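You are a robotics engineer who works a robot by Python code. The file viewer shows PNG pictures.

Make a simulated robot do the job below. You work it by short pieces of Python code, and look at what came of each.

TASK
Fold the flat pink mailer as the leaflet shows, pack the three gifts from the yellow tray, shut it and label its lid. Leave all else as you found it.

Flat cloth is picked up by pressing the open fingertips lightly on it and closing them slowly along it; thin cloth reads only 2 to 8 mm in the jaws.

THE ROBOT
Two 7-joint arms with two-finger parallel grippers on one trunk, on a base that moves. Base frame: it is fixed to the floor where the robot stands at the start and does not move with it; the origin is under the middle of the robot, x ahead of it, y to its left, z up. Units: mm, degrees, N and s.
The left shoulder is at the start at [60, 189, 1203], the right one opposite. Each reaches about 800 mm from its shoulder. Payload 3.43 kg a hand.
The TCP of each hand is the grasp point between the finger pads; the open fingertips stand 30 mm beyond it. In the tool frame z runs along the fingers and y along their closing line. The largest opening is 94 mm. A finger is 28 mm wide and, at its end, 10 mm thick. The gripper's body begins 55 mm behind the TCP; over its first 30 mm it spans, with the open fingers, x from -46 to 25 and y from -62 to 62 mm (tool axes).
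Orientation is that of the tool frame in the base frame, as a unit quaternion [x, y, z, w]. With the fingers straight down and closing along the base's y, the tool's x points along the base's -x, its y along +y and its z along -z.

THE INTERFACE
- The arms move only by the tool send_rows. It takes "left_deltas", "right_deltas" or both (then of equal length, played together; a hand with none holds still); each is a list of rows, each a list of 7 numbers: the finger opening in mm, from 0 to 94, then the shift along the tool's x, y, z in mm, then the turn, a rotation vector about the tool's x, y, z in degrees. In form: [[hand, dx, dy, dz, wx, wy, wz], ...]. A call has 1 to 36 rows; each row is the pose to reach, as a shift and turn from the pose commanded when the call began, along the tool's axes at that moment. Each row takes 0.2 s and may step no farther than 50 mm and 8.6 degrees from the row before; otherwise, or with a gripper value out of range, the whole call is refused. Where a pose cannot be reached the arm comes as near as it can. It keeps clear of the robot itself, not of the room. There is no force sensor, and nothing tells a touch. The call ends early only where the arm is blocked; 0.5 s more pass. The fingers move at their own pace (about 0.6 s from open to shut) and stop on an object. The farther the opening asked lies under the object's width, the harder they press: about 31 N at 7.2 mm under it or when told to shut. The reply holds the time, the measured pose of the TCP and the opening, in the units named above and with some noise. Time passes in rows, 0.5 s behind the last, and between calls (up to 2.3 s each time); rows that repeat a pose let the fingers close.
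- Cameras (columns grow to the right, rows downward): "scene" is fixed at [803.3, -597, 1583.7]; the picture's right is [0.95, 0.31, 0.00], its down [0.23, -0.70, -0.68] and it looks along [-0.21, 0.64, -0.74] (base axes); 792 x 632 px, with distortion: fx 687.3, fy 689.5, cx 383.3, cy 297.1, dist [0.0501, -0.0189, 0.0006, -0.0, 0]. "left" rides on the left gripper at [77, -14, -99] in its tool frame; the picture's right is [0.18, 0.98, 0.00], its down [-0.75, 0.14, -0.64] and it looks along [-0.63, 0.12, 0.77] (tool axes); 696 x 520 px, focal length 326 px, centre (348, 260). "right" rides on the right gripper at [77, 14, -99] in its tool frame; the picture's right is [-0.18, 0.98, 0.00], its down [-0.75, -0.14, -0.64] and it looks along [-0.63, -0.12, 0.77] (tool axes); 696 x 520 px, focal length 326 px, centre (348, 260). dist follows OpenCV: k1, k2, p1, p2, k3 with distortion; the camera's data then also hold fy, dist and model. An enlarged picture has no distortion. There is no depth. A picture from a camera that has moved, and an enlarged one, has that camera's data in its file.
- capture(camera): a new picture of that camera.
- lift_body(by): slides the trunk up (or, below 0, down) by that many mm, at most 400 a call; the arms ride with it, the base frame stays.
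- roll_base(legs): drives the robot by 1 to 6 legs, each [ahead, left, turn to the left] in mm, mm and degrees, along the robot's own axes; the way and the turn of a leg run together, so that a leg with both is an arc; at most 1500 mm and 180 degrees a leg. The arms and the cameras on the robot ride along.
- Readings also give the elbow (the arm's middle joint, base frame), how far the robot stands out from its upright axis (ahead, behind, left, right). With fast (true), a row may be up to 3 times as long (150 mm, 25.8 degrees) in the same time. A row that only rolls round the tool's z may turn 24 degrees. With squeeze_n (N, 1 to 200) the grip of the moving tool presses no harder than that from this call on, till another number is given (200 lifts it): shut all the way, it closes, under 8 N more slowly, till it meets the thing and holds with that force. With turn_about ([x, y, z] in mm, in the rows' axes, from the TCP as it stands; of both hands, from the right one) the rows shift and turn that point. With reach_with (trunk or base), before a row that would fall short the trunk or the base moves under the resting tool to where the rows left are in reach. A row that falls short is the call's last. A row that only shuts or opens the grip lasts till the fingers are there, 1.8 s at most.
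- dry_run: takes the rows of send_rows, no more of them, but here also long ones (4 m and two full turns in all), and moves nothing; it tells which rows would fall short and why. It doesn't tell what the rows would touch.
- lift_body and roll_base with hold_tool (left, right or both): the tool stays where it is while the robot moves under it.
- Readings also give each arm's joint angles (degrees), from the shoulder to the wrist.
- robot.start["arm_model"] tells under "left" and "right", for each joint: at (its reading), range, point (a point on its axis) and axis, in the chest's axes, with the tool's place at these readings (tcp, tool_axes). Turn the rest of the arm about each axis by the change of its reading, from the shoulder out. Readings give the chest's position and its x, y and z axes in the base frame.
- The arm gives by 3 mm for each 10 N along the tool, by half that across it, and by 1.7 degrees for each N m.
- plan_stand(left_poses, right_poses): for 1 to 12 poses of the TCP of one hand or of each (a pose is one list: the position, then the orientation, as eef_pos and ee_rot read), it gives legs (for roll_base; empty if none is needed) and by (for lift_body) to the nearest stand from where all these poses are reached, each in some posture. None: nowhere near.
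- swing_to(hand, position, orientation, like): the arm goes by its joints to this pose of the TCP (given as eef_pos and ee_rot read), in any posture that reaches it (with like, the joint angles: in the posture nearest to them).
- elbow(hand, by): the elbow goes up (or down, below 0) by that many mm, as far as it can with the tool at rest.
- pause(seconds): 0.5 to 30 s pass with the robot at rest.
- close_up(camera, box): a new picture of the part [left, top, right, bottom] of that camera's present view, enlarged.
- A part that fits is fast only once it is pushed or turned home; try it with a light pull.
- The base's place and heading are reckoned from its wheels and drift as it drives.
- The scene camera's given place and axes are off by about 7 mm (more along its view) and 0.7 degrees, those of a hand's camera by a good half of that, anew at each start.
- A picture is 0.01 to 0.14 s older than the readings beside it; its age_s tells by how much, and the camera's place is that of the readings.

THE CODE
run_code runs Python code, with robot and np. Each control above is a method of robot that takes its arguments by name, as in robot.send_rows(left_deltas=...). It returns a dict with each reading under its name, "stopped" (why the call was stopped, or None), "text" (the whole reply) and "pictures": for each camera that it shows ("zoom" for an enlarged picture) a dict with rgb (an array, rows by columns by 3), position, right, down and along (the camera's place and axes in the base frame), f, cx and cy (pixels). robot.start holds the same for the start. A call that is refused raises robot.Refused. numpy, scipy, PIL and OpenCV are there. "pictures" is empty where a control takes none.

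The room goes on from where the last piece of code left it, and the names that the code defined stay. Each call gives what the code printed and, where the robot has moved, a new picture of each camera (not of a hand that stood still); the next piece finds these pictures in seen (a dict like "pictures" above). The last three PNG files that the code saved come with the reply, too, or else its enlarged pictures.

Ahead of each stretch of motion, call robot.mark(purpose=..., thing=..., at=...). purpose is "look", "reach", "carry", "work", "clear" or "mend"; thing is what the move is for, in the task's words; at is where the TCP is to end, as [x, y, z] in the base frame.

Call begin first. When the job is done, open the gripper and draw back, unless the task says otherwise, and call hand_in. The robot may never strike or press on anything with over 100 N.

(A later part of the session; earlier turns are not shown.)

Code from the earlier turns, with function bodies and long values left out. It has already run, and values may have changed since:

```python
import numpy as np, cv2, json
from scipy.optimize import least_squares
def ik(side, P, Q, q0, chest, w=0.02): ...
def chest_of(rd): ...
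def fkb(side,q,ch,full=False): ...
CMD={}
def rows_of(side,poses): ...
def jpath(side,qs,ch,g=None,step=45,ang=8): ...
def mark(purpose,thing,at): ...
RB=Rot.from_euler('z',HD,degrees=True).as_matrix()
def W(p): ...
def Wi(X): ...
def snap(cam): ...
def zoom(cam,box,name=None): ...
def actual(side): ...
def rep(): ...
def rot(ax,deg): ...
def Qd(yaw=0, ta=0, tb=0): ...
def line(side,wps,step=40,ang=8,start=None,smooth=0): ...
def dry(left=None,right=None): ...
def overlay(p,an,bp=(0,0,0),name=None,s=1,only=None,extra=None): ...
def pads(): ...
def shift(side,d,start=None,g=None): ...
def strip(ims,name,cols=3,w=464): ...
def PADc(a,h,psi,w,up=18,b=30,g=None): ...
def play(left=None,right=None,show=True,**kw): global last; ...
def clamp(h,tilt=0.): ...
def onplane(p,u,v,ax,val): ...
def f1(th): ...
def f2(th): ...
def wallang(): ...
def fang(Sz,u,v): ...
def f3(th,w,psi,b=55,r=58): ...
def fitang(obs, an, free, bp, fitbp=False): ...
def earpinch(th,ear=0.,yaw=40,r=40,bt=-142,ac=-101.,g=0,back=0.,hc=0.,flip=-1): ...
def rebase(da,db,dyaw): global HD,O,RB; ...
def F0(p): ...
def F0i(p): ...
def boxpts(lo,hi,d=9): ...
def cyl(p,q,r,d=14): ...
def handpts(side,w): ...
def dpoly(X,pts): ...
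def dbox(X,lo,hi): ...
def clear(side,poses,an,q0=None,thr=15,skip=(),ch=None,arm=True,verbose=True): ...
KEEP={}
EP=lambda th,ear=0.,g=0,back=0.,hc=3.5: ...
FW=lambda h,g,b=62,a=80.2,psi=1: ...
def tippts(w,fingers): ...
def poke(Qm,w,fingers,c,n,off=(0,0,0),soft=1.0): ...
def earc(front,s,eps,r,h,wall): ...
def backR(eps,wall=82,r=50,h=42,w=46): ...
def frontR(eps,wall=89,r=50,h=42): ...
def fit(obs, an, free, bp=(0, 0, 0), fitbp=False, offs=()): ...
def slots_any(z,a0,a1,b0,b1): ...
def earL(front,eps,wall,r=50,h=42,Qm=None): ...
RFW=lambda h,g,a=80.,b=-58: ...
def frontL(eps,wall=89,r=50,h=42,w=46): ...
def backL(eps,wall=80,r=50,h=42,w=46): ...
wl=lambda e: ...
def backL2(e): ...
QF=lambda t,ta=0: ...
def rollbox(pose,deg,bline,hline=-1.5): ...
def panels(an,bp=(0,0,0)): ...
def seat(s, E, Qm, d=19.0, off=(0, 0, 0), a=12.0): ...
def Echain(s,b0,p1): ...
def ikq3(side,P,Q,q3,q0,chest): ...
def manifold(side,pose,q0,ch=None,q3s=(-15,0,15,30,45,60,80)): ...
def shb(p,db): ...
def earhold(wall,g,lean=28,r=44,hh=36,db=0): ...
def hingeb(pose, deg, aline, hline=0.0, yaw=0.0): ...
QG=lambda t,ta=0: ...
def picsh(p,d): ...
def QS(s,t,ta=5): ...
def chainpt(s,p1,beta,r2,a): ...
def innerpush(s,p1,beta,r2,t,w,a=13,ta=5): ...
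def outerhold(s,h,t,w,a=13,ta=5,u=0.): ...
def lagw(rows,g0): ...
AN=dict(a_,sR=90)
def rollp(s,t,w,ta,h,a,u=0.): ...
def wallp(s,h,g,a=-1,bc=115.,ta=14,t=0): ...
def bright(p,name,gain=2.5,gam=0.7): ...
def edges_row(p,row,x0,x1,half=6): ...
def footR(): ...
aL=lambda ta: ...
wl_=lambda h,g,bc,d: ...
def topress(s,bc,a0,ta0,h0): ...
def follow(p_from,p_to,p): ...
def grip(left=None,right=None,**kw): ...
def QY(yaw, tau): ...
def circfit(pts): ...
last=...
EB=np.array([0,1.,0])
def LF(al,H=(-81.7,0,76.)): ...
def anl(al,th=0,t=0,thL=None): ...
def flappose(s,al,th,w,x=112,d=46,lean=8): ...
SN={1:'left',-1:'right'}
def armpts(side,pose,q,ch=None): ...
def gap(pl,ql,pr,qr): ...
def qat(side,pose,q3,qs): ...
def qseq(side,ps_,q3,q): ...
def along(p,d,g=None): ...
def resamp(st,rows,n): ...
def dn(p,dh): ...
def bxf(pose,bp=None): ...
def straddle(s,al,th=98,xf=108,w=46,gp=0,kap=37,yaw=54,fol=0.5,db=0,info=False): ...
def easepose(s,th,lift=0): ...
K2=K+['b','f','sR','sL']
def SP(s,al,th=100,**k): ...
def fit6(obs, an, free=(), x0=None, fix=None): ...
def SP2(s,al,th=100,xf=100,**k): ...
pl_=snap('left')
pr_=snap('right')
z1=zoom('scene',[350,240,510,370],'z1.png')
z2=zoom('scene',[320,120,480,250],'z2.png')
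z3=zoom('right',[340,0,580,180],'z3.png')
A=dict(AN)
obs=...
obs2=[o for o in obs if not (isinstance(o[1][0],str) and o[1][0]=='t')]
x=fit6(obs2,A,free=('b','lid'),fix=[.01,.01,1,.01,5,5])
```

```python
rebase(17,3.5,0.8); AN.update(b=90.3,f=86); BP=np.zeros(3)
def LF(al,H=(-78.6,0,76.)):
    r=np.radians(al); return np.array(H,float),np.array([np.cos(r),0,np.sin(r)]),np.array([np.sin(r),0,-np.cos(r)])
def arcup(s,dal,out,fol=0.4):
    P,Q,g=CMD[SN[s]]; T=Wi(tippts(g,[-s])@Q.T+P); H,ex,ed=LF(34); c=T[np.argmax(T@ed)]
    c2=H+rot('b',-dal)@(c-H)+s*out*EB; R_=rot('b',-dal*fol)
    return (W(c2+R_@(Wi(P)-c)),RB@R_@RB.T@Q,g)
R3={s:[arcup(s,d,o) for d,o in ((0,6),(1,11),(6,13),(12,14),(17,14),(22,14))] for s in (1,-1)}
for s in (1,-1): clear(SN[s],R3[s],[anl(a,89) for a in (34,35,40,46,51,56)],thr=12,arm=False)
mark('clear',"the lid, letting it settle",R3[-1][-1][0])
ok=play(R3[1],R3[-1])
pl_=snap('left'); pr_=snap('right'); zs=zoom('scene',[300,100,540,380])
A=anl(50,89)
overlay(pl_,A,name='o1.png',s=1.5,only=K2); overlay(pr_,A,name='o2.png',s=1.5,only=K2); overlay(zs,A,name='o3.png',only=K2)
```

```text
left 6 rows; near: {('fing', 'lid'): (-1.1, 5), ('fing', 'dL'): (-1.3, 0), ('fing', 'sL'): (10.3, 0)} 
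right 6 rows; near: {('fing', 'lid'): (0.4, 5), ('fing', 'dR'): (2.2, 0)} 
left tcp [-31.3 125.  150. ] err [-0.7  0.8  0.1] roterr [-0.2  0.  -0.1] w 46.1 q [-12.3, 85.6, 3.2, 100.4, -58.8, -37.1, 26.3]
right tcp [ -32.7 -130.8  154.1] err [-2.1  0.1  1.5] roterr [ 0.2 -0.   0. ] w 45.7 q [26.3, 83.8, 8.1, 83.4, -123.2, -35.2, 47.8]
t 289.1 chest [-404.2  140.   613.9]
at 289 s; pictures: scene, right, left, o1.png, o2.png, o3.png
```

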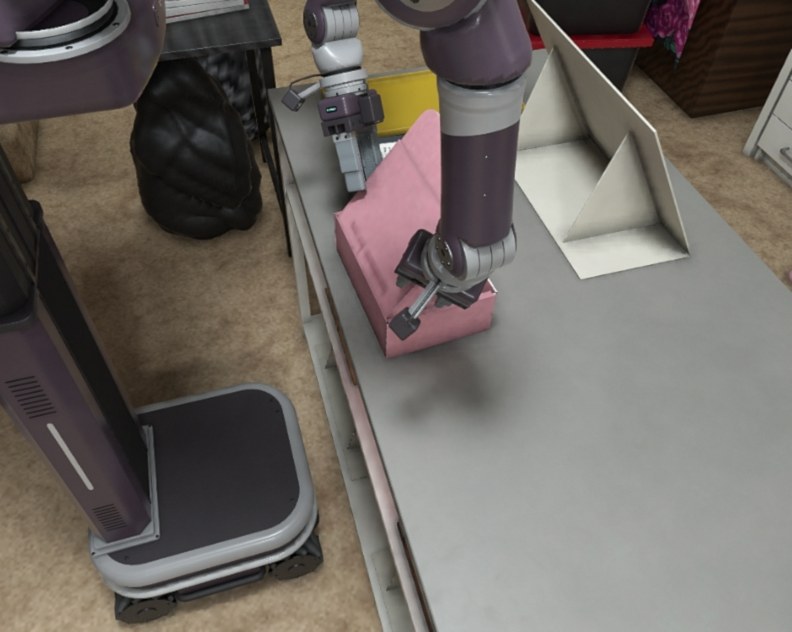

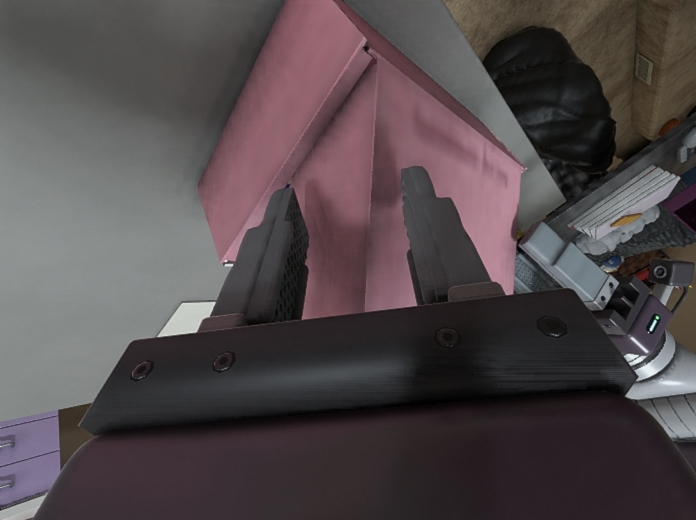

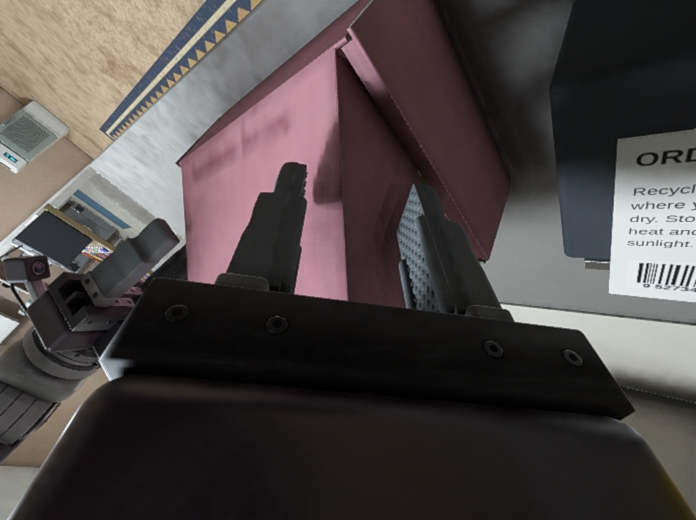

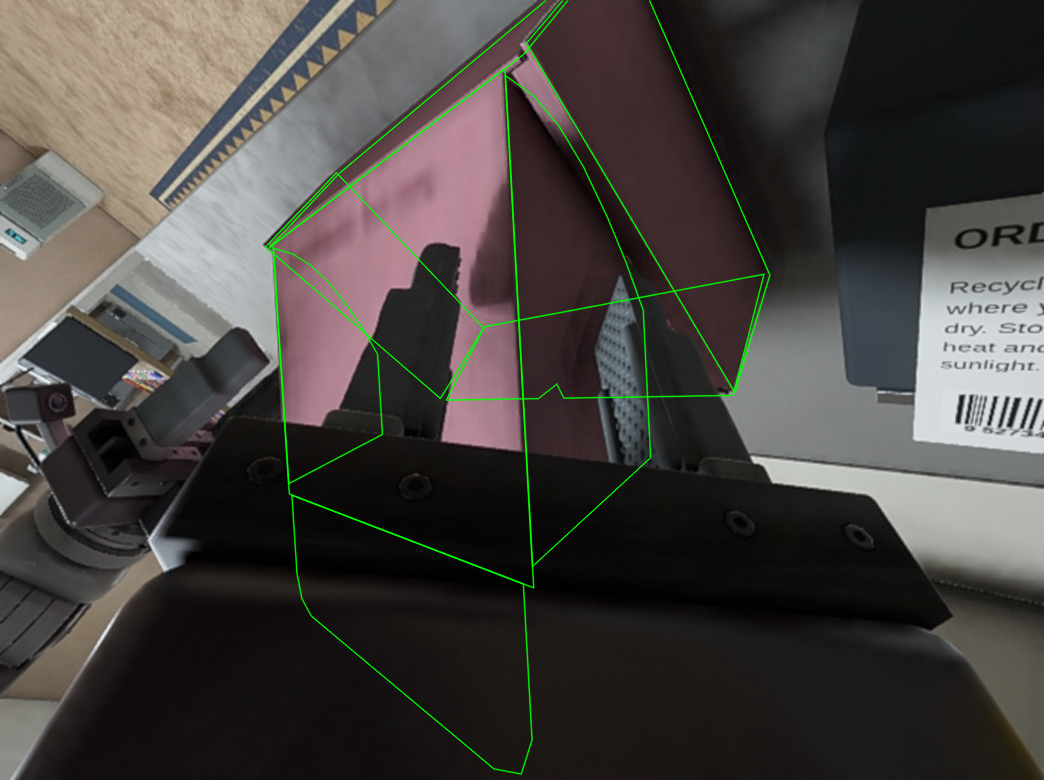

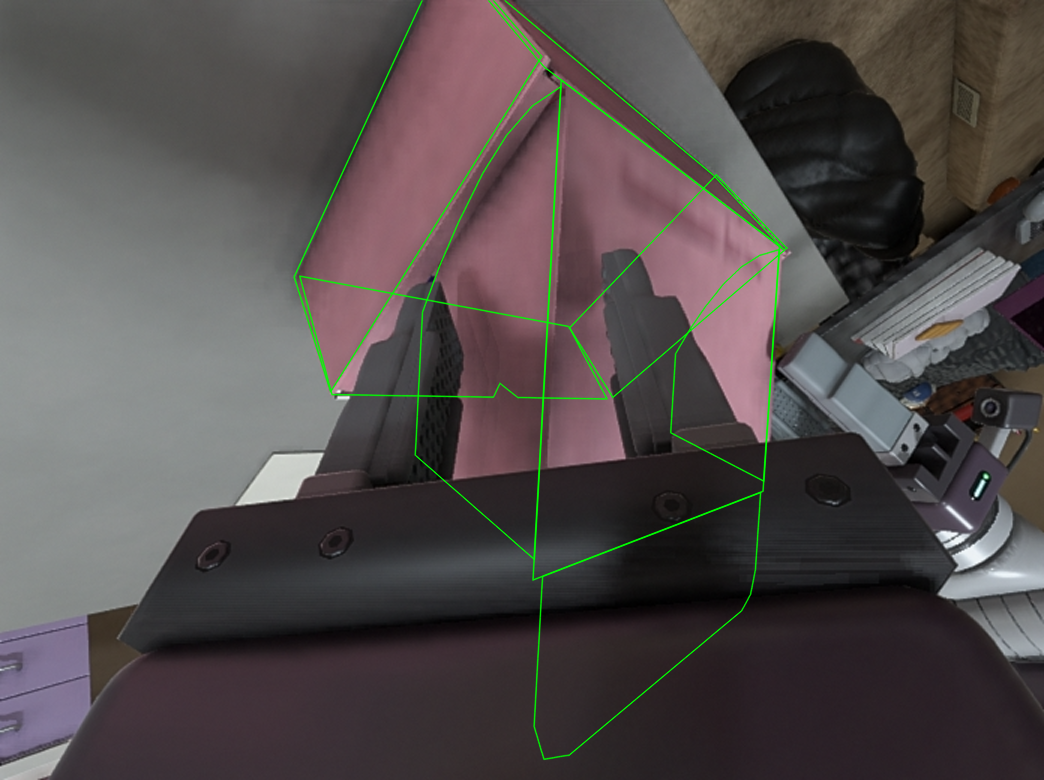

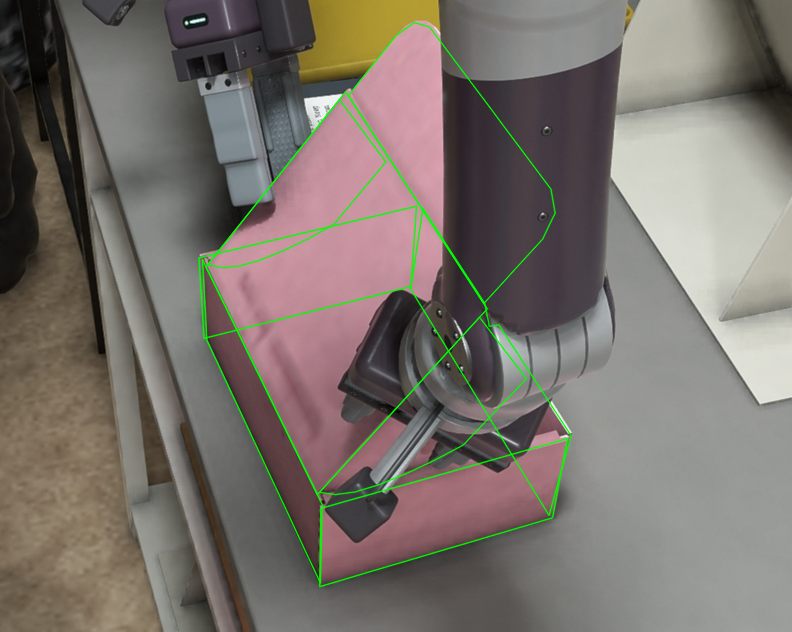

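```python
ch=chest_of(last); qN={s:np.array(last[SN[s]+'_joint angles']) for s in (1,-1)}
PB=22.
def fork(al,ps_,w=20,lam=11,r0=47.5,gp=0,b=PB,info=False):
    H,ex,ed=LF(al); C=H+153.5*ex; f=np.radians(al-ps_); t=np.array([np.cos(f),0,np.sin(f)]); n=np.array([-np.sin(f),0,np.cos(f)])
    Qm=Qd(90,lam,0); sg=1 if Qm[0,1]<0 else -1      # near finger's side
    prof=np.array([[0,sg*(w/2+y),z] for y,z in ((0,30),(6,30),(9,28.5),(10,25))])@Qm.T; sig=np.array([0,6,9.35,13])
    i=np.argmin(prof@n); P=C+(1.5+gp)*n+(r0-sig[i])*t-prof[i]+b*EB
    if info: print(al,ps_,'edge',(C+68.5*t)[[0,2]].round(),'r',r0-sig[i],'tcp',P.round())
    return (W(P+[0,0,1.5]),RB@Qm,float(w))
path=[(50,0),(49,10),(48,20),(48,30),(48,40),(47.5,50),(47,60),(45,70),(43,80),(40,90),(37,100),(33,107),(27,105),(22,100),(20,98)]
FK=[fork(a,p,info=True) for a,p in path]
clear('right',FK,[anl(a,89,p) for a,p in path],thr=15,arm=False)
qf=qseq('right',FK,20,[10,50,20,70,0,35,-85]); print(np.round(qf[[0,3,6,9,11,14]]))
QB=Qd(0,-15,45); T=tippts(0,[1,-1])@QB.T; k=T[:,0]>T[:,0].max()-0.3; c=T[k].mean(0)
BS=(W(np.array([-80.3-0.5,PB+2,60])-c),RB@QB,0.)
qb=qat('left',BS,20,qN[1]); print('backstop',Wi(BS[0]),qb); clear('left',[BS],anl(50,89),thr=30,q0=qb)
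print(gap([BS],[qb],FK,qf))
```

```text
50 0 edge [ 64. 246.] r 47.5 tcp [ 65.  22. 258.]
49 10 edge [ 75. 235.] r 47.5 tcp [ 74.  22. 250.]
48 20 edge [ 85. 222.] r 47.5 tcp [ 81.  22. 241.]
48 30 edge [ 89. 211.] r 47.5 tcp [ 84.  22. 234.]
48 40 edge [ 92. 200.] r 47.5 tcp [ 86.  22. 226.]
47.5 50 edge [ 94. 186.] r 47.5 tcp [ 88.  22. 216.]
47 60 edge [ 93. 173.] r 41.5 tcp [ 88.  22. 207.]
45 70 edge [ 92. 156.] r 41.5 tcp [ 90.  22. 195.]
43 80 edge [ 88. 139.] r 41.5 tcp [ 89.  22. 183.]
40 90 edge [ 83. 122.] r 38.15 tcp [ 89.  22. 171.]
37 100 edge [ 75. 107.] r 38.15 tcp [ 87.  22. 159.]
33 107 edge [69. 94.] r 38.15 tcp [ 86.  22. 148.]
27 105 edge [72. 79.] r 38.15 tcp [ 92.  22. 133.]
22 100 edge [78. 66.] r 38.15 tcp [ 97.  22. 121.]
20 98 edge [80. 61.] r 38.15 tcp [ 99.  22. 116.]
right 15 rows; near: {('fing', 't'): (-1.5, 5), ('fing', 'lid'): (7.7, 14), ('fing', 'f'): (13.7, 14)} 
ik err 2.745307073640307
[[-14.  62.  20.  67.   3.  42. -83.]
 [-13.  69.  20.  56.   2.  46. -83.]
 [-13.  75.  20.  50.   2.  46. -83.]
 [-13.  82.  20.  41.   2.  48. -83.]
 [-13.  87.  20.  36.   2.  48. -83.]
 [-13. 104.  20.   4.   2.  63. -82.]]
backstop [-101.8   42.    78. ] [-34.3  98.5  20.   80.2 -24.6 -63.5  65.1]
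left 1 rows; near: {('fing', 'b'): (0.3, 0), ('fing', 'lid'): (3.9, 0), ('body', 'b'): (14.6, 0), ('body', 'lid'): (12.7, 0), ('body', 'beL'): (16.1, 0), ('body', 'dL'): (12.7, 0), ('body', 'sL'): (12.4, 0), ('body', 'iL'): (18.1, 0)} 
[113. 114. 110. 105.  99.  93.  88.  81.  74.  69.  64.  60.  53.  48.  48.]
at 289 s; pictures: none, as the robot has not moved
```

```python
print({k:v for k,v in last.items() if 'robot' in k or 'stand' in k or 'out' in k})
for da,dh in ((0,0),(0,-50),(0,-100),(30,0),(50,0),(30,-40)):
    c2=(ch[0]+RB@np.array([da,0,dh]),ch[1]); o=[]
    for lam in (11,7):
        p=fork(20,98,lam=lam); q,e=ik('right',p[0],p[1],[-13,87,10,40,2,48,-83],c2); o.append((np.round(q).tolist(),round(e,1)))
    print(da,dh,o)
dry(None,line('right',[shift('right',(0,0,130),start=CMD['right'])]+[along(FK[0],-30)])+FK)
# the base's front edge and the table's frame, from an earlier hand picture
p=KEEP['labL3']; bright(p,'o1.png',1.5)
print([onplane(p,u,v,'h',h).round() for u,v,h in ((330,30,-500),(330,30,-600),(330,30,-700),(300,72,0),(600,27,0))])
```

```text
{"left joints allow a turn about the tool's z of": [200.0, -140.0], "right joints allow a turn about the tool's z of": [120.0, -230.0], 'robot x, y, heading': [206.5, -19.3, 35.0], 'stands out': [447.0, 249.0, 265.0, 408.0]}
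0 0 [([-13.0, 110.0, -10.0, 39.0, 2.0, 52.0, -83.0], np.float64(0.5)), ([-13.0, 96.0, 11.0, 37.0, 2.0, 44.0, -82.0], np.float64(0.0))]
0 -50 [([-13.0, 88.0, 12.0, 42.0, 2.0, 49.0, -83.0], np.float64(0.0)), ([-13.0, 83.0, 16.0, 47.0, 2.0, 41.0, -82.0], np.float64(0.0))]
0 -100 [([-13.0, 77.0, 15.0, 51.0, 2.0, 49.0, -83.0], np.float64(0.0)), ([-13.0, 72.0, 18.0, 56.0, 2.0, 41.0, -82.0], np.float64(0.0))]
30 0 [([-13.0, 93.0, 14.0, 41.0, 3.0, 43.0, -83.0], np.float64(0.0)), ([-14.0, 87.0, 19.0, 46.0, 2.0, 35.0, -82.0], np.float64(0.0))]
50 0 [([-14.0, 88.0, 19.0, 47.0, 3.0, 38.0, -83.0], np.float64(0.0)), ([-14.0, 83.0, 22.0, 51.0, 2.0, 30.0, -82.0], np.float64(0.0))]
30 -40 [([-13.0, 82.0, 18.0, 49.0, 3.0, 41.0, -83.0], np.float64(0.0)), ([-14.0, 78.0, 21.0, 54.0, 2.0, 34.0, -82.0], np.float64(0.0))]
25 rows: right hand would fall short: row 9, 10, 11, 12, 13, 14, 15, 16, 17, 18, 19, 20, 21, 22, 23, 24, 25 (row 9: joint 5 at its end (1 is at the shoulder); short by 18.0 mm and 5.0 degrees; another posture of the arm reaches the last pose; with reach_with the robot looks for a place from which the rows are in reach)
[array([-161.,  102., -500.]), array([-166.,  104., -600.]), array([-171.,  105., -700.]), array([-113.,   62.,    0.]), array([-91., 320.,   0.])]
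at 289 s; pictures: scene, o1.png
```

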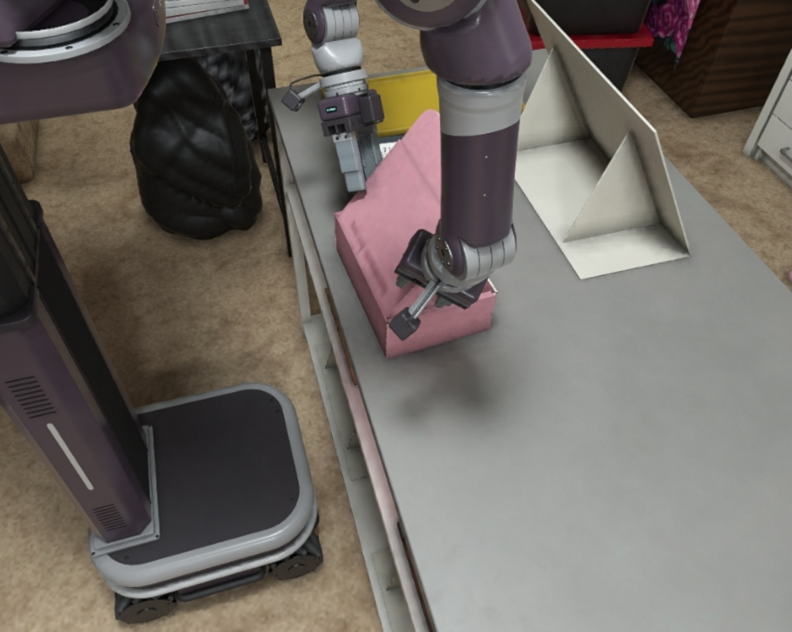

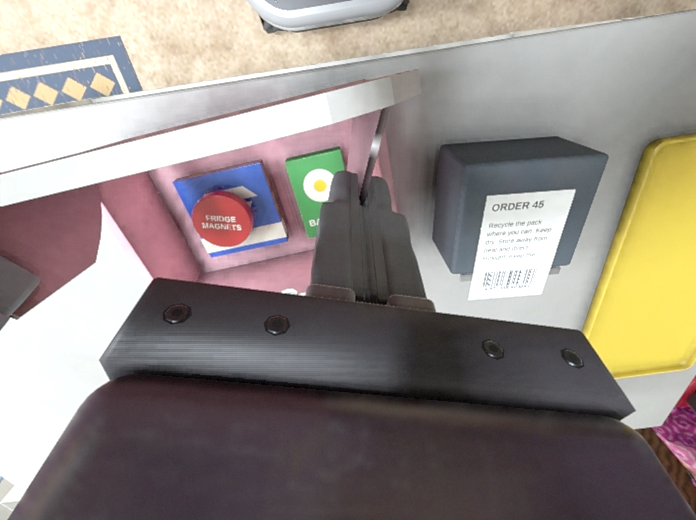

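```python
DH=70; LAM=10
FK=[fork(a,p,lam=LAM) for a,p in path]
preF=dn(fork(50,0,w=30,lam=LAM,r0=45),26); hiF=dn(preF,DH)
preB=shift('left',(-10,0,0),start=BS); hiB=dn(preB,DH)
H,ex,ed=LF(50)
c=tuple(CMD['left']); l1=(c[0]+RB@(-ed*30+EB*4),c[1],46.)
PL=line('left',[l1,(W((-95,112,178)),RB@rot('z',12)@RB.T@c[1],25.),hiB],step=26,ang=8,smooth=25)
c=tuple(CMD['right']); r1=(c[0]+RB@(-ed*26-EB*12+np.array([0,0,16])),c[1],46.)
q1=qat('right',r1,8,qN[-1]); qh=qat('right',hiF,20,[-13,50,20,70,2,38,-83]); qm=(q1+qh)/2; Pm,Qm_=fkb('right',qm,ch); print(q1,qh,Wi(Pm))
qv=qat('right',(W((-25,-120,300)),Qm_,40.),qm[2],qm); print(qv)
old=CMD['right']; CMD['right']=list(r1); jp=jpath('right',[q1,qv,qh],ch,g=30,step=8,ang=2); CMD['right']=old
m=len(jp); jp=[(p[0],p[1],float(np.interp(i/m,[0,0.3,0.8,1],[46,46,30,30]))) for i,p in enumerate(jp)]
PR=line('right',[r1]+jp[:-1]+[hiF],step=32,ang=8,smooth=25)
n=max(len(PL),len(PR)); print(len(PL),len(PR)); PL=resamp(CMD['left'],PL,n); PR=resamp(CMD['right'],PR,n)
print(np.c_[np.round([np.r_[Wi(p[0]),p[2]] for p in PL]),np.round([np.r_[Wi(p[0]),p[2]] for p in PR])])
ql=clear('left',PL,anl(50,89),thr=20); qr=clear('right',PR,anl(50,89),thr=25); print(gap(PL,ql,PR,qr))
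clear('left',[dn(preB,d) for d in (50,25,0)],anl(50,89),thr=20,arm=False); clear('right',[preF],anl(50,89),thr=25,arm=False)
dry(PL,PR+[dn(p,DH) for p in FK])
```

```text
[  29.1   77.7    8.    91.3 -124.3  -34.4   45.5] [-13.5  48.   20.   74.5   2.2  47.5 -82.4] [ 114.1 -175.9  253.2]
[   2.6   47.5   14.   123.6 -161.1   22.8   88. ]
8 19
[[ -39.  125.  156.   46.  -47. -140.  178.   46.]
 [ -48.  125.  162.   46.  -58. -143.  191.   46.]
 [ -57.  124.  167.   43.  -63. -145.  199.   46.]
 [ -67.  122.  171.   39.  -65. -147.  211.   46.]
 [ -77.  119.  174.   34.  -62. -148.  226.   46.]
 [ -84.  114.  174.   29.  -54. -146.  244.   46.]
 [ -92.  109.  175.   24.  -44. -140.  265.   46.]
 [ -95.  103.  173.   22.  -30. -130.  287.   44.]
 [ -98.   98.  172.   20.   -8. -131.  304.   42.]
 [-100.   93.  170.   18.   18. -146.  314.   40.]
 [-101.   87.  167.   16.   37. -159.  325.   38.]
 [-102.   81.  165.   14.   49. -163.  335.   36.]
 [-104.   76.  162.   12.   52. -153.  341.   35.]
 [-105.   70.  160.   10.   51. -131.  343.   33.]
 [-106.   64.  158.    8.   51. -102.  343.   31.]
 [-108.   59.  155.    6.   53.  -71.  343.   30.]
 [-109.   53.  153.    4.   57.  -39.  345.   30.]
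 [-110.   48.  150.    2.   62.   -9.  348.   30.]
 [-112.   42.  148.    0.   68.   22.  353.   30.]]
left 19 rows; near: {('fing', 'lid'): (5.5, 2), ('fing', 'dL'): (4.3, 0)} ('q end', array([-36. ,  90.6,  11.4, 104.1, -22.1, -70.6,  62.5]), 'max dq', array([2.4, 1.5, 1.5, 2.3, 5.2, 2.9, 3.7]))
right 19 rows; near: {('fing', 'lid'): (19.9, 0), ('fing', 'dR'): (19.9, 0)} ('q end', array([-13.5,  62.1,  -9.2,  92.4,   2.3,  44.7, -82.6]), 'max dq', array([ 3.8,  8. ,  8. ,  6. , 22.2,  8.2, 23.2]))
[178. 184. 188. 192. 195. 186. 176. 170. 157. 142. 130. 116. 107. 101.  99.  99.  99. 101.  94.]
left 3 rows; near: {('fing', 'b'): (10.3, 2), ('fing', 'lid'): (10.6, 1)} 
right 1 rows; near: {('fing', 't'): (12.8, 0)} 
34 rows: every row is in reach
at 289 s; pictures: scene
```

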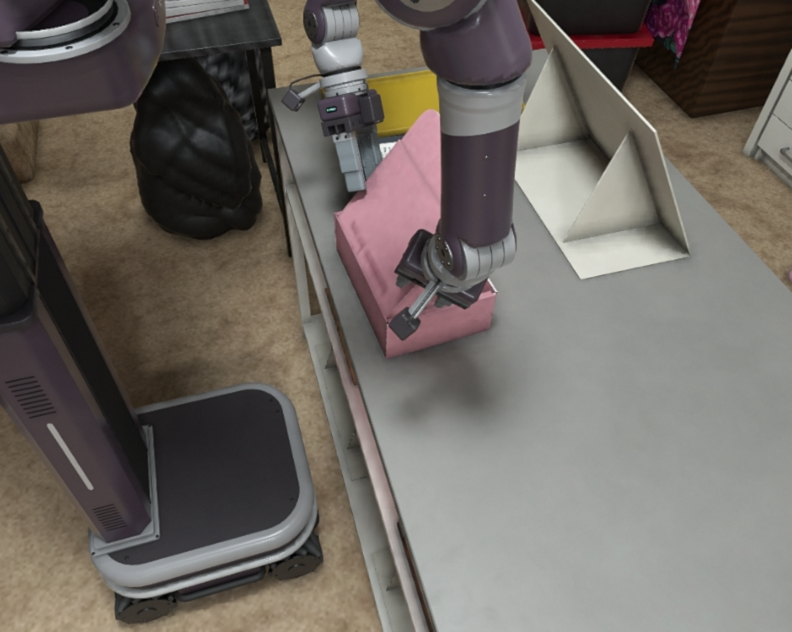

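```python
def wristpath(side,pts,qa,qb,ga,gb,n,ch,tw=None):
    pts=np.array(pts,float); from scipy.special import comb
    k=len(pts)-1; tt=np.linspace(0,1,200); B=sum(comb(k,i)*(tt**i*(1-tt)**(k-i))[:,None]*pts[i] for i in range(k+1))
    sl=np.r_[0,np.cumsum(np.linalg.norm(np.diff(B,axis=0),axis=1))]; sl/=sl[-1]; out=[];qs=[]; q=np.array(qa,float)
    for t in np.linspace(0,1,n+1)[1:]:
        X=np.array([np.interp(t,sl,B[:,j]) for j in range(3)]); u=t if tw is None else tw(t); qi=np.array(qa)*(1-u)+np.array(qb)*u
        def f(v):
            qq=qi.copy(); qq[[0,1,3]]=v; return fkb(side,qq,ch)[0]-W(X)
        q=qi.copy(); q[[0,1,3]]=least_squares(f,qi[[0,1,3]]).x; out.append((W(X),fkb(side,q,ch)[1],ga+(gb-ga)*t)); qs.append(q)
    return out,np.array(qs)
wp,qw=wristpath('right',[Wi(r1[0]),(-75,-160,270),(-10,-110,345),Wi(hiF[0])],q1,qh,46,30,11,ch); wp[-1]=hiF
PR=line('right',[r1]+wp,step=32,ang=8)
c=tuple(CMD['left']); l1=(c[0]+RB@(-ed*34+EB*10),c[1],46.)
PL=line('left',[l1,(W((-97,122,182)),RB@rot('z',10)@RB.T@c[1],40.),hiB],step=20,ang=8,smooth=25)
n=max(len(PL),len(PR)); print(len(PL),len(PR)); PL=resamp(CMD['left'],PL,n); PR=resamp(CMD['right'],PR,n)
print(np.c_[np.round([np.r_[Wi(p[0]),p[2]] for p in PL]),np.round([np.r_[Wi(p[0]),p[2]] for p in PR])]); print(np.round(qw))
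ql=clear('left',PL,anl(50,89),thr=20); qr=clear('right',PR,anl(50,89),thr=25); print(gap(PL,ql,PR,qr))
dry(PL,PR+[dn(p,DH) for p in FK])
```

```text
10 13
[[ -41.  128.  158.   46.  -46. -140.  178.   46.]
 [ -52.  130.  166.   46.  -54. -145.  207.   45.]
 [ -64.  130.  172.   45.  -55. -145.  234.   43.]
 [ -77.  128.  177.   43.  -51. -140.  254.   42.]
 [ -89.  121.  178.   40.  -44. -133.  272.   41.]
 [ -96.  113.  177.   36.  -36. -124.  288.   40.]
 [-100.  104.  174.   31.  -26. -112.  302.   39.]
 [-102.   93.  170.   26.  -13.  -96.  316.   38.]
 [-104.   83.  165.   21.    3.  -75.  329.   36.]
 [-106.   73.  161.   15.   21.  -51.  339.   35.]
 [-108.   63.  157.   10.   38.  -26.  347.   33.]
 [-110.   52.  152.    5.   54.   -0.  351.   31.]
 [-112.   42.  148.    0.   68.   22.  353.   30.]]
[[  28.   70.    9.  101. -113.  -27.   34.]
 [  24.   62.   10.  109. -101.  -20.   22.]
 [  18.   55.   11.  114.  -90.  -12.   11.]
 [  11.   50.   12.  116.  -78.   -5.   -1.]
 [   3.   46.   13.  115.  -67.    3.  -13.]
 [  -3.   44.   15.  113.  -55.   10.  -24.]
 [  -9.   43.   16.  107.  -44.   18.  -36.]
 [ -12.   43.   17.  101.  -32.   25.  -48.]
 [ -14.   44.   18.   93.  -21.   33.  -59.]
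 [ -14.   45.   19.   84.   -9.   40.  -71.]
 [ -14.   48.   20.   75.    2.   47.  -82.]]
left 13 rows; near: {('fing', 'lid'): (9.8, 1), ('fing', 'dL'): (7.7, 0)} ('q end', array([-36. ,  90.6,  11.4, 104.1, -22.1, -70.6,  62.5]), 'max dq', array([3.3, 1.9, 2. , 2.9, 6.7, 4.2, 6.2]))
right 13 rows; near: {('fing', 'lid'): (20.3, 0), ('fing', 'dR'): (20.3, 0)} ('q end', array([-13.5,  65.5, -16. ,  95.8,   2.3,  44.7, -82.6]), 'max dq', array([ 6.1,  9.7, 15.8,  9.7, 29.4,  8. , 29.3]))
[181. 192. 197. 198. 196. 190. 179. 143. 103.  76.  71.  87.  94.]
28 rows: every row is in reach
at 289 s; pictures: scene
```

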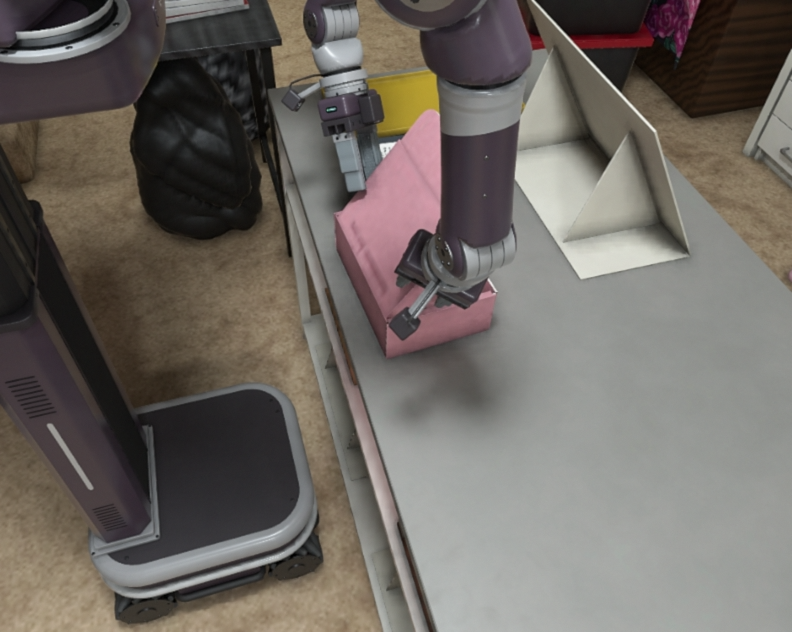

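```python
mark('reach',"the tuck flap, with the left hand as a stop behind the mailer",FK[0][0])
ok=play(PL,PR)
pl_=snap('left'); pr_=snap('right'); zs=zoom('scene',[300,90,540,380])
A=anl(50,89)
overlay(pl_,A,name='o1.png',s=1.5,only=K2); overlay(pr_,A,name='o2.png',s=1.5,only=K2); overlay(zs,A,name='o3.png',only=K2)
```

```text
left tcp [-111.    44.   149.9] err [0.8 2.  1.9] roterr [-0.4  0.2 -0.2] w 0.1 q [-35.6, 89.3, 13.3, 103.5, -22.8, -70.7, 62.4]
right tcp [ 63.7  25.  354.2] err [-4.1  3.   0.7] roterr [-0.1  0.2  0. ] w 29.8 q [-13.6, 65.3, -17.2, 98.1, 2.2, 43.8, -82.3]
t 292.5 chest [-404.1  141.   613.9]
at 292 s; pictures: scene, right, left, o1.png, o2.png, o3.png
```

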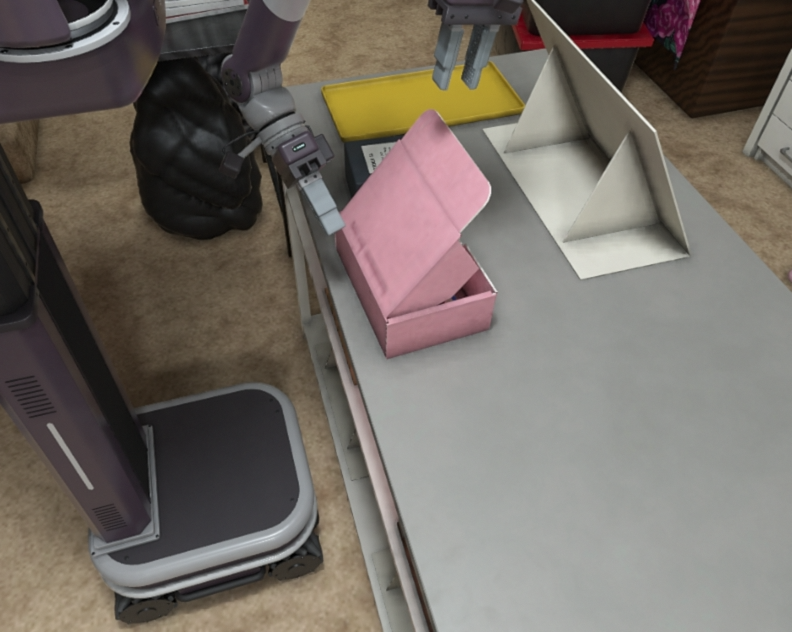

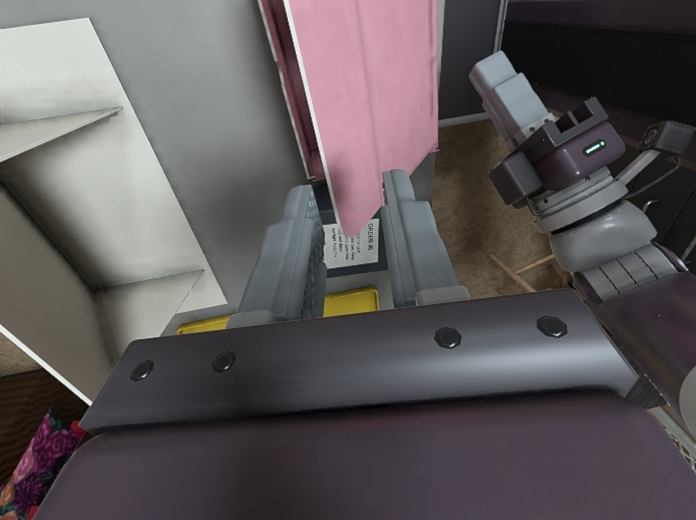

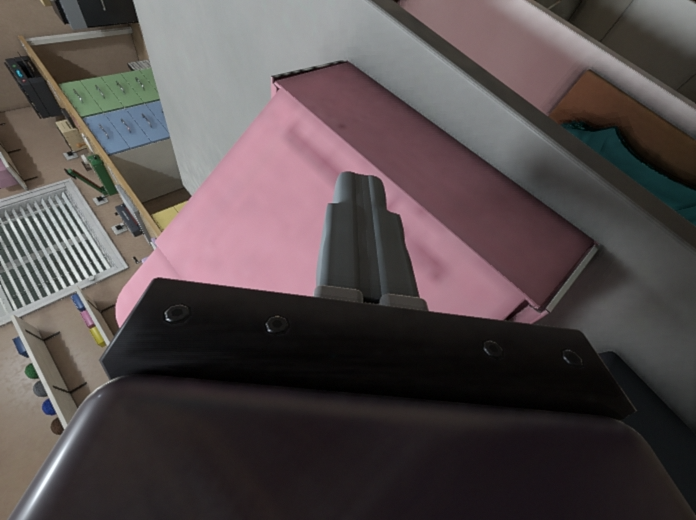

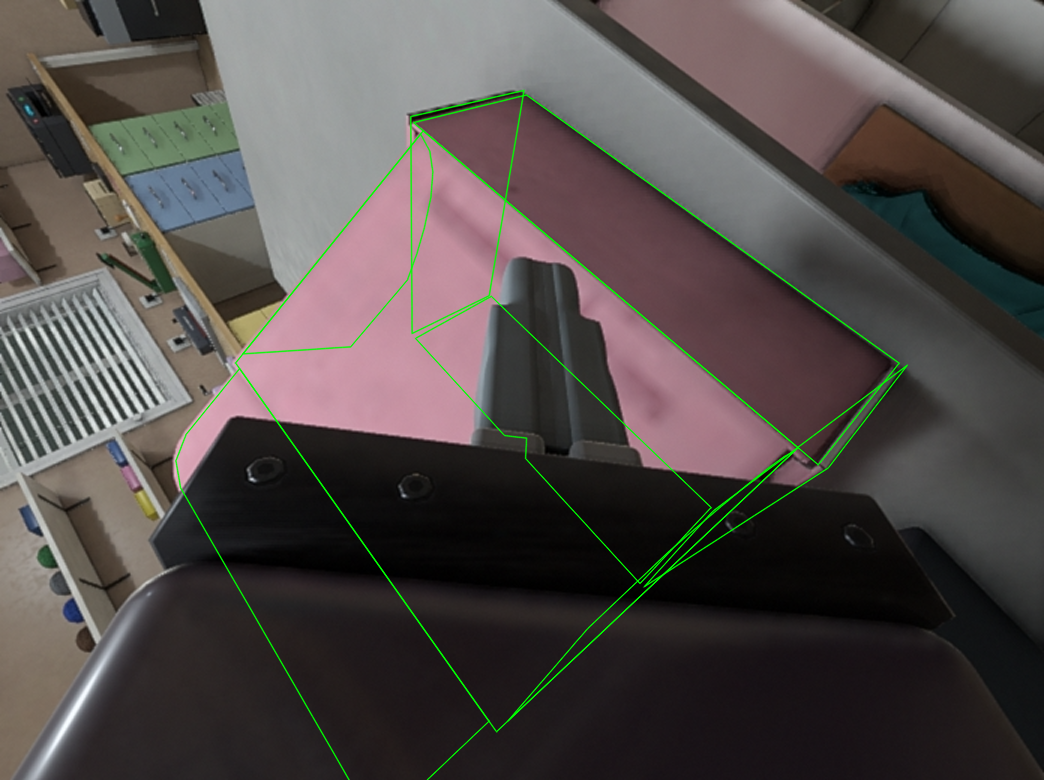

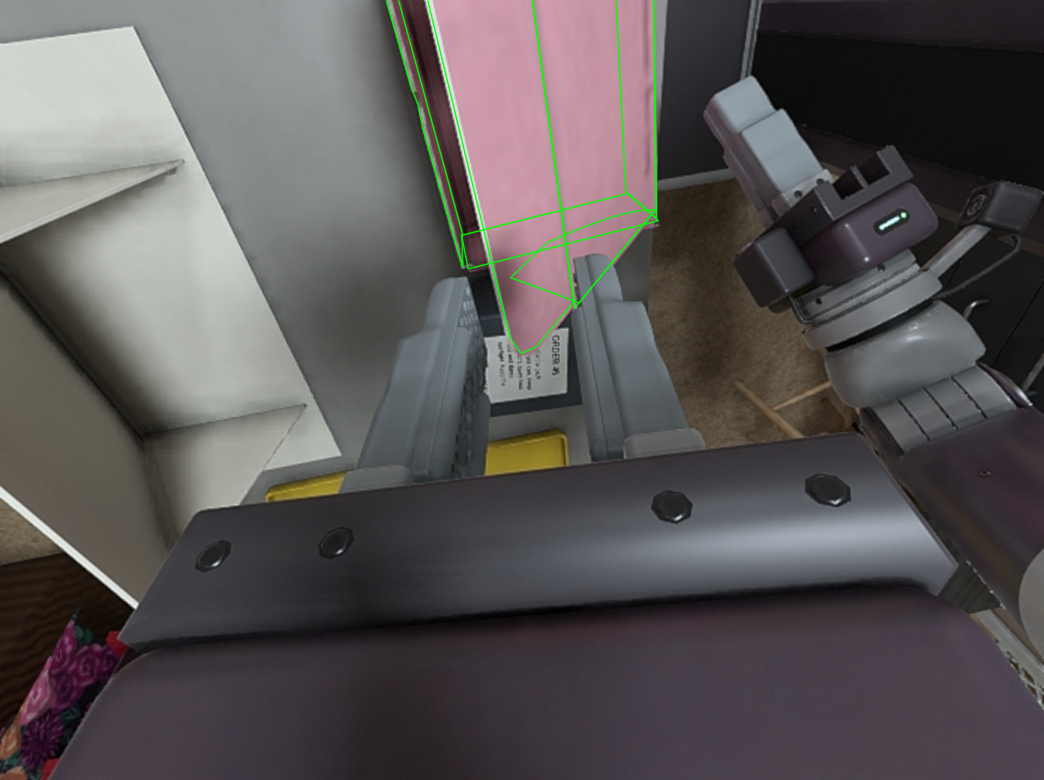

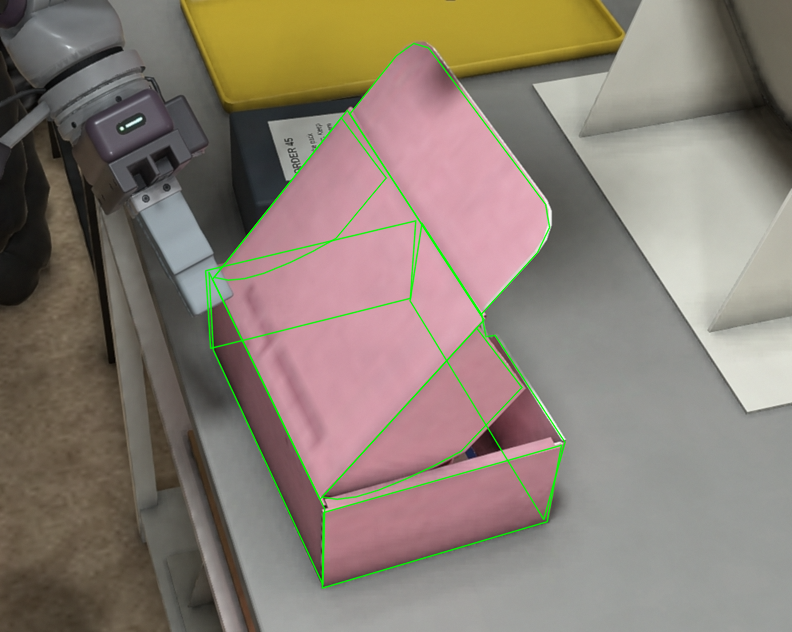

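```python
z0=np.array(last['chest position']); a0={s:actual(s)[0] for s in ('left','right')}
mark('reach',"the tuck flap, with the left hand as a stop behind the mailer",preF[0])
last=robot.lift_body(by=-DH); print(last['stopped'],np.array(last['chest position'])-z0)
for s in ('left','right'):
    print((actual(s)[0]-a0[s])@RB); CMD[s]=list(dn(CMD[s],-DH))
rep(); ch=chest_of(last)
pl_=snap('left'); pr_=snap('right'); zs=zoom('scene',[300,90,540,380])
overlay(pl_,A,name='o1.png',s=1.5,only=K2); overlay(pr_,A,name='o2.png',s=1.5,only=K2); overlay(zs,A,name='o3.png',only=K2+list(pads()),extra=pads())
print(robot.dry_run(right_deltas=rows_of('right',FK))['text'])
```

```text
None [  0.2   0.4 -69.1]
[ -0.6   0.5 -69.7]
[  0.2   0.8 -69.8]
left tcp [-111.6   44.5   80.2] err [0.2 2.5 2.2] roterr [-0.3  0.1 -0.1] w 0.1 q [-35.7, 91.7, 8.9, 105.9, -22.7, -71.1, 62.2]
right tcp [ 64.   25.8 284.4] err [-3.8  3.8  1. ] roterr [-0.1  0.1  0.1] w 29.8 q [-13.6, 65.2, -16.8, 97.9, 2.1, 43.7, -82.2]
t 293.9 chest [-403.7  141.2  544.8]
every row is in reach
at 294 s; pictures: scene, right, left, o1.png, o2.png, o3.png
```

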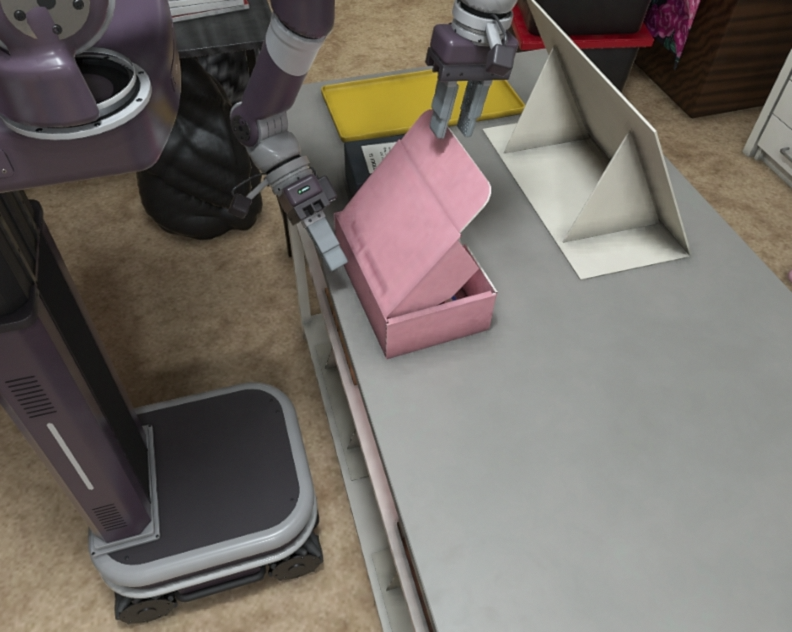

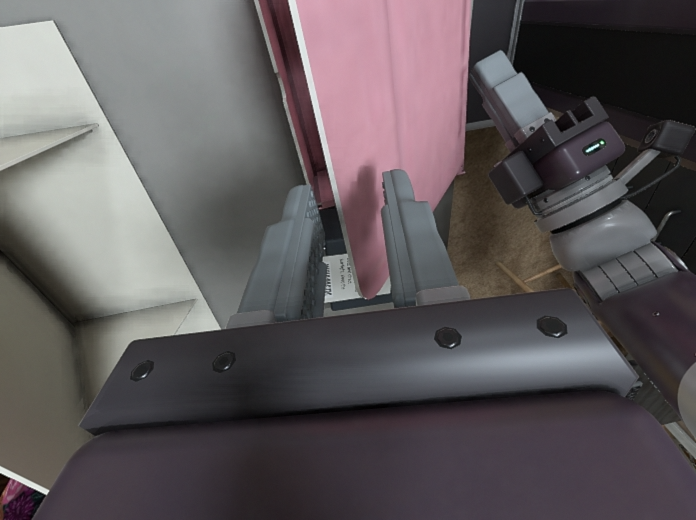

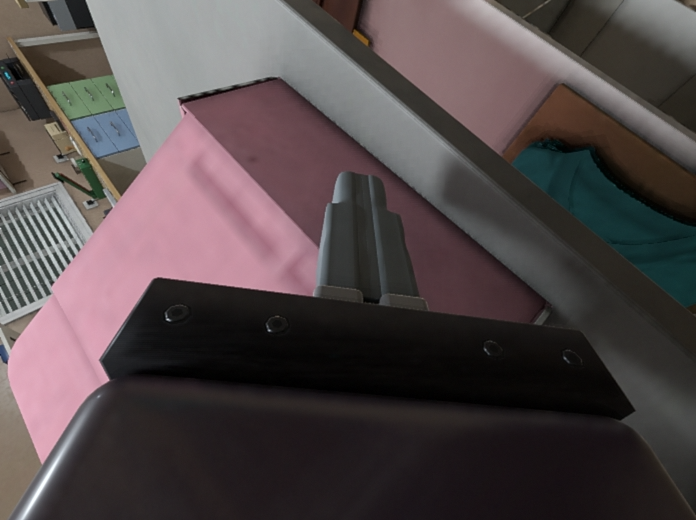

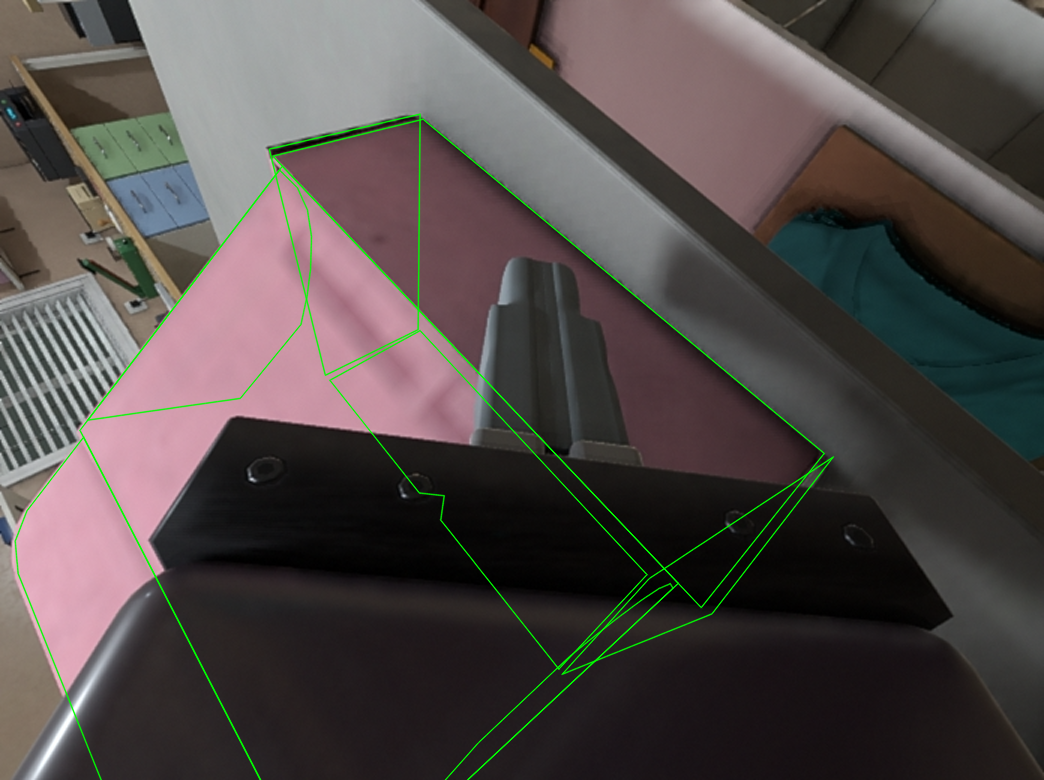

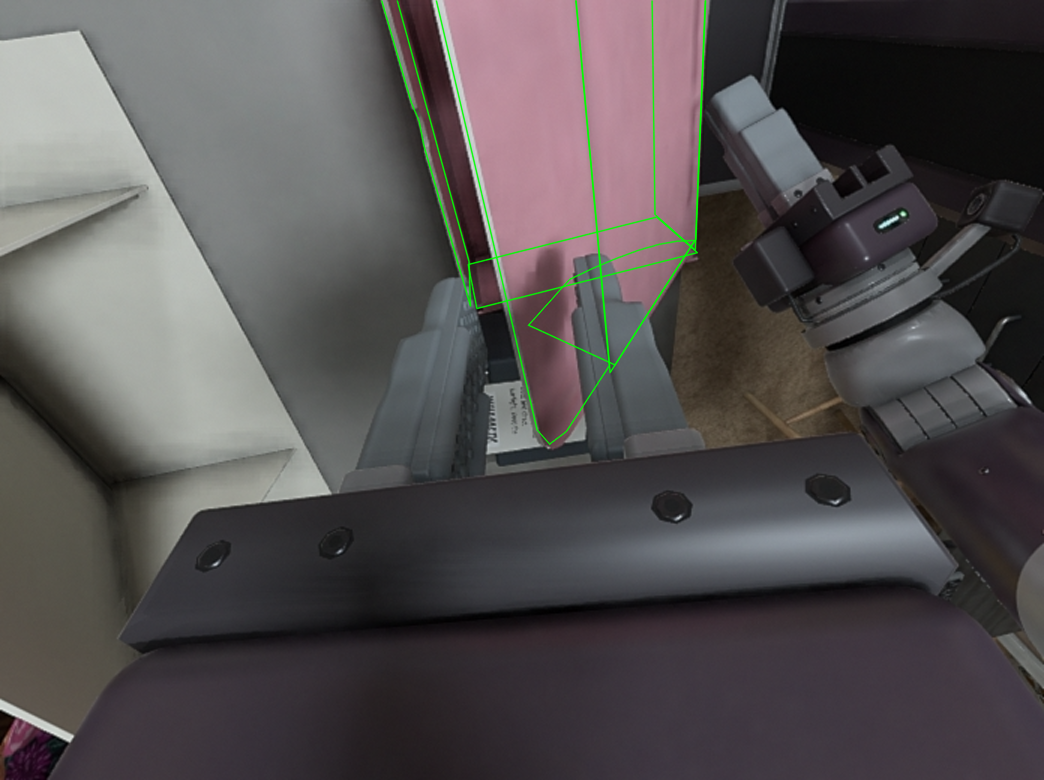

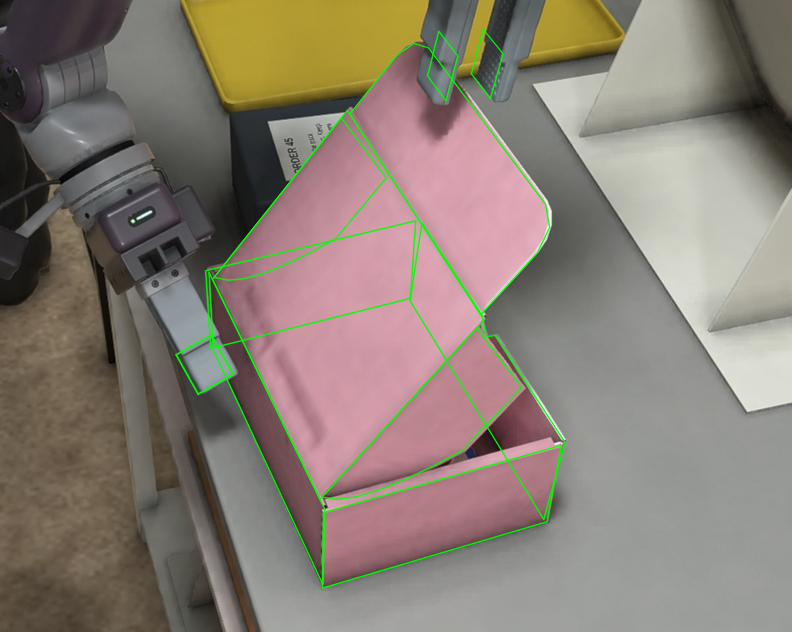

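```python
CR=np.array([3.2,-1.5,-1.])
def FKp(al,ps_,**k): return shift('right',CR,start=fork(al,ps_,lam=LAM,**k))
rows=[dn(FKp(50,0,w=24,r0=46.5),12),FKp(50,0)]+[FKp(a,p) for a,p in path[1:8]]
mark('work',"fold the tuck flap",rows[-1][0])
ok=play([shift('left',(-4,-1,-1),start=BS),shift('left',(-0.3,-1.5,-1),start=BS)],rows)
def look(al,ps_,bp=(0,0,0),box=[330,130,530,370]):
    global pl_,pr_,zs
    pl_=snap('left'); pr_=snap('right'); zs=zoom('scene',box); A=anl(al,89,ps_)
    overlay(pl_,A,bp,name='o1.png',s=1.5,only=K2); overlay(pr_,A,bp,name='o2.png',s=1.5,only=K2); overlay(zs,A,bp,name='o3.png',only=K2)
look(45,70)
```

```text
left tcp [-106.7   44.1   78.8] err [-4.6  3.7  1.8] roterr [-0.2  0.7 -0.6] w 0.1 q [-34.3, 91.8, 8.5, 105.0, -24.6, -69.2, 62.4]
right tcp [ 97.9  25.2 202.8] err [5.5 4.7 7.1] roterr [ 0.  -0.6  0.1] w 22.7 q [-13.0, 80.0, -15.2, 81.0, 1.9, 43.4, -82.7]
t 296.1 chest [-403.2  141.3  544.9]
at 296 s; pictures: scene, right, left, o1.png, o2.png, o3.png
```

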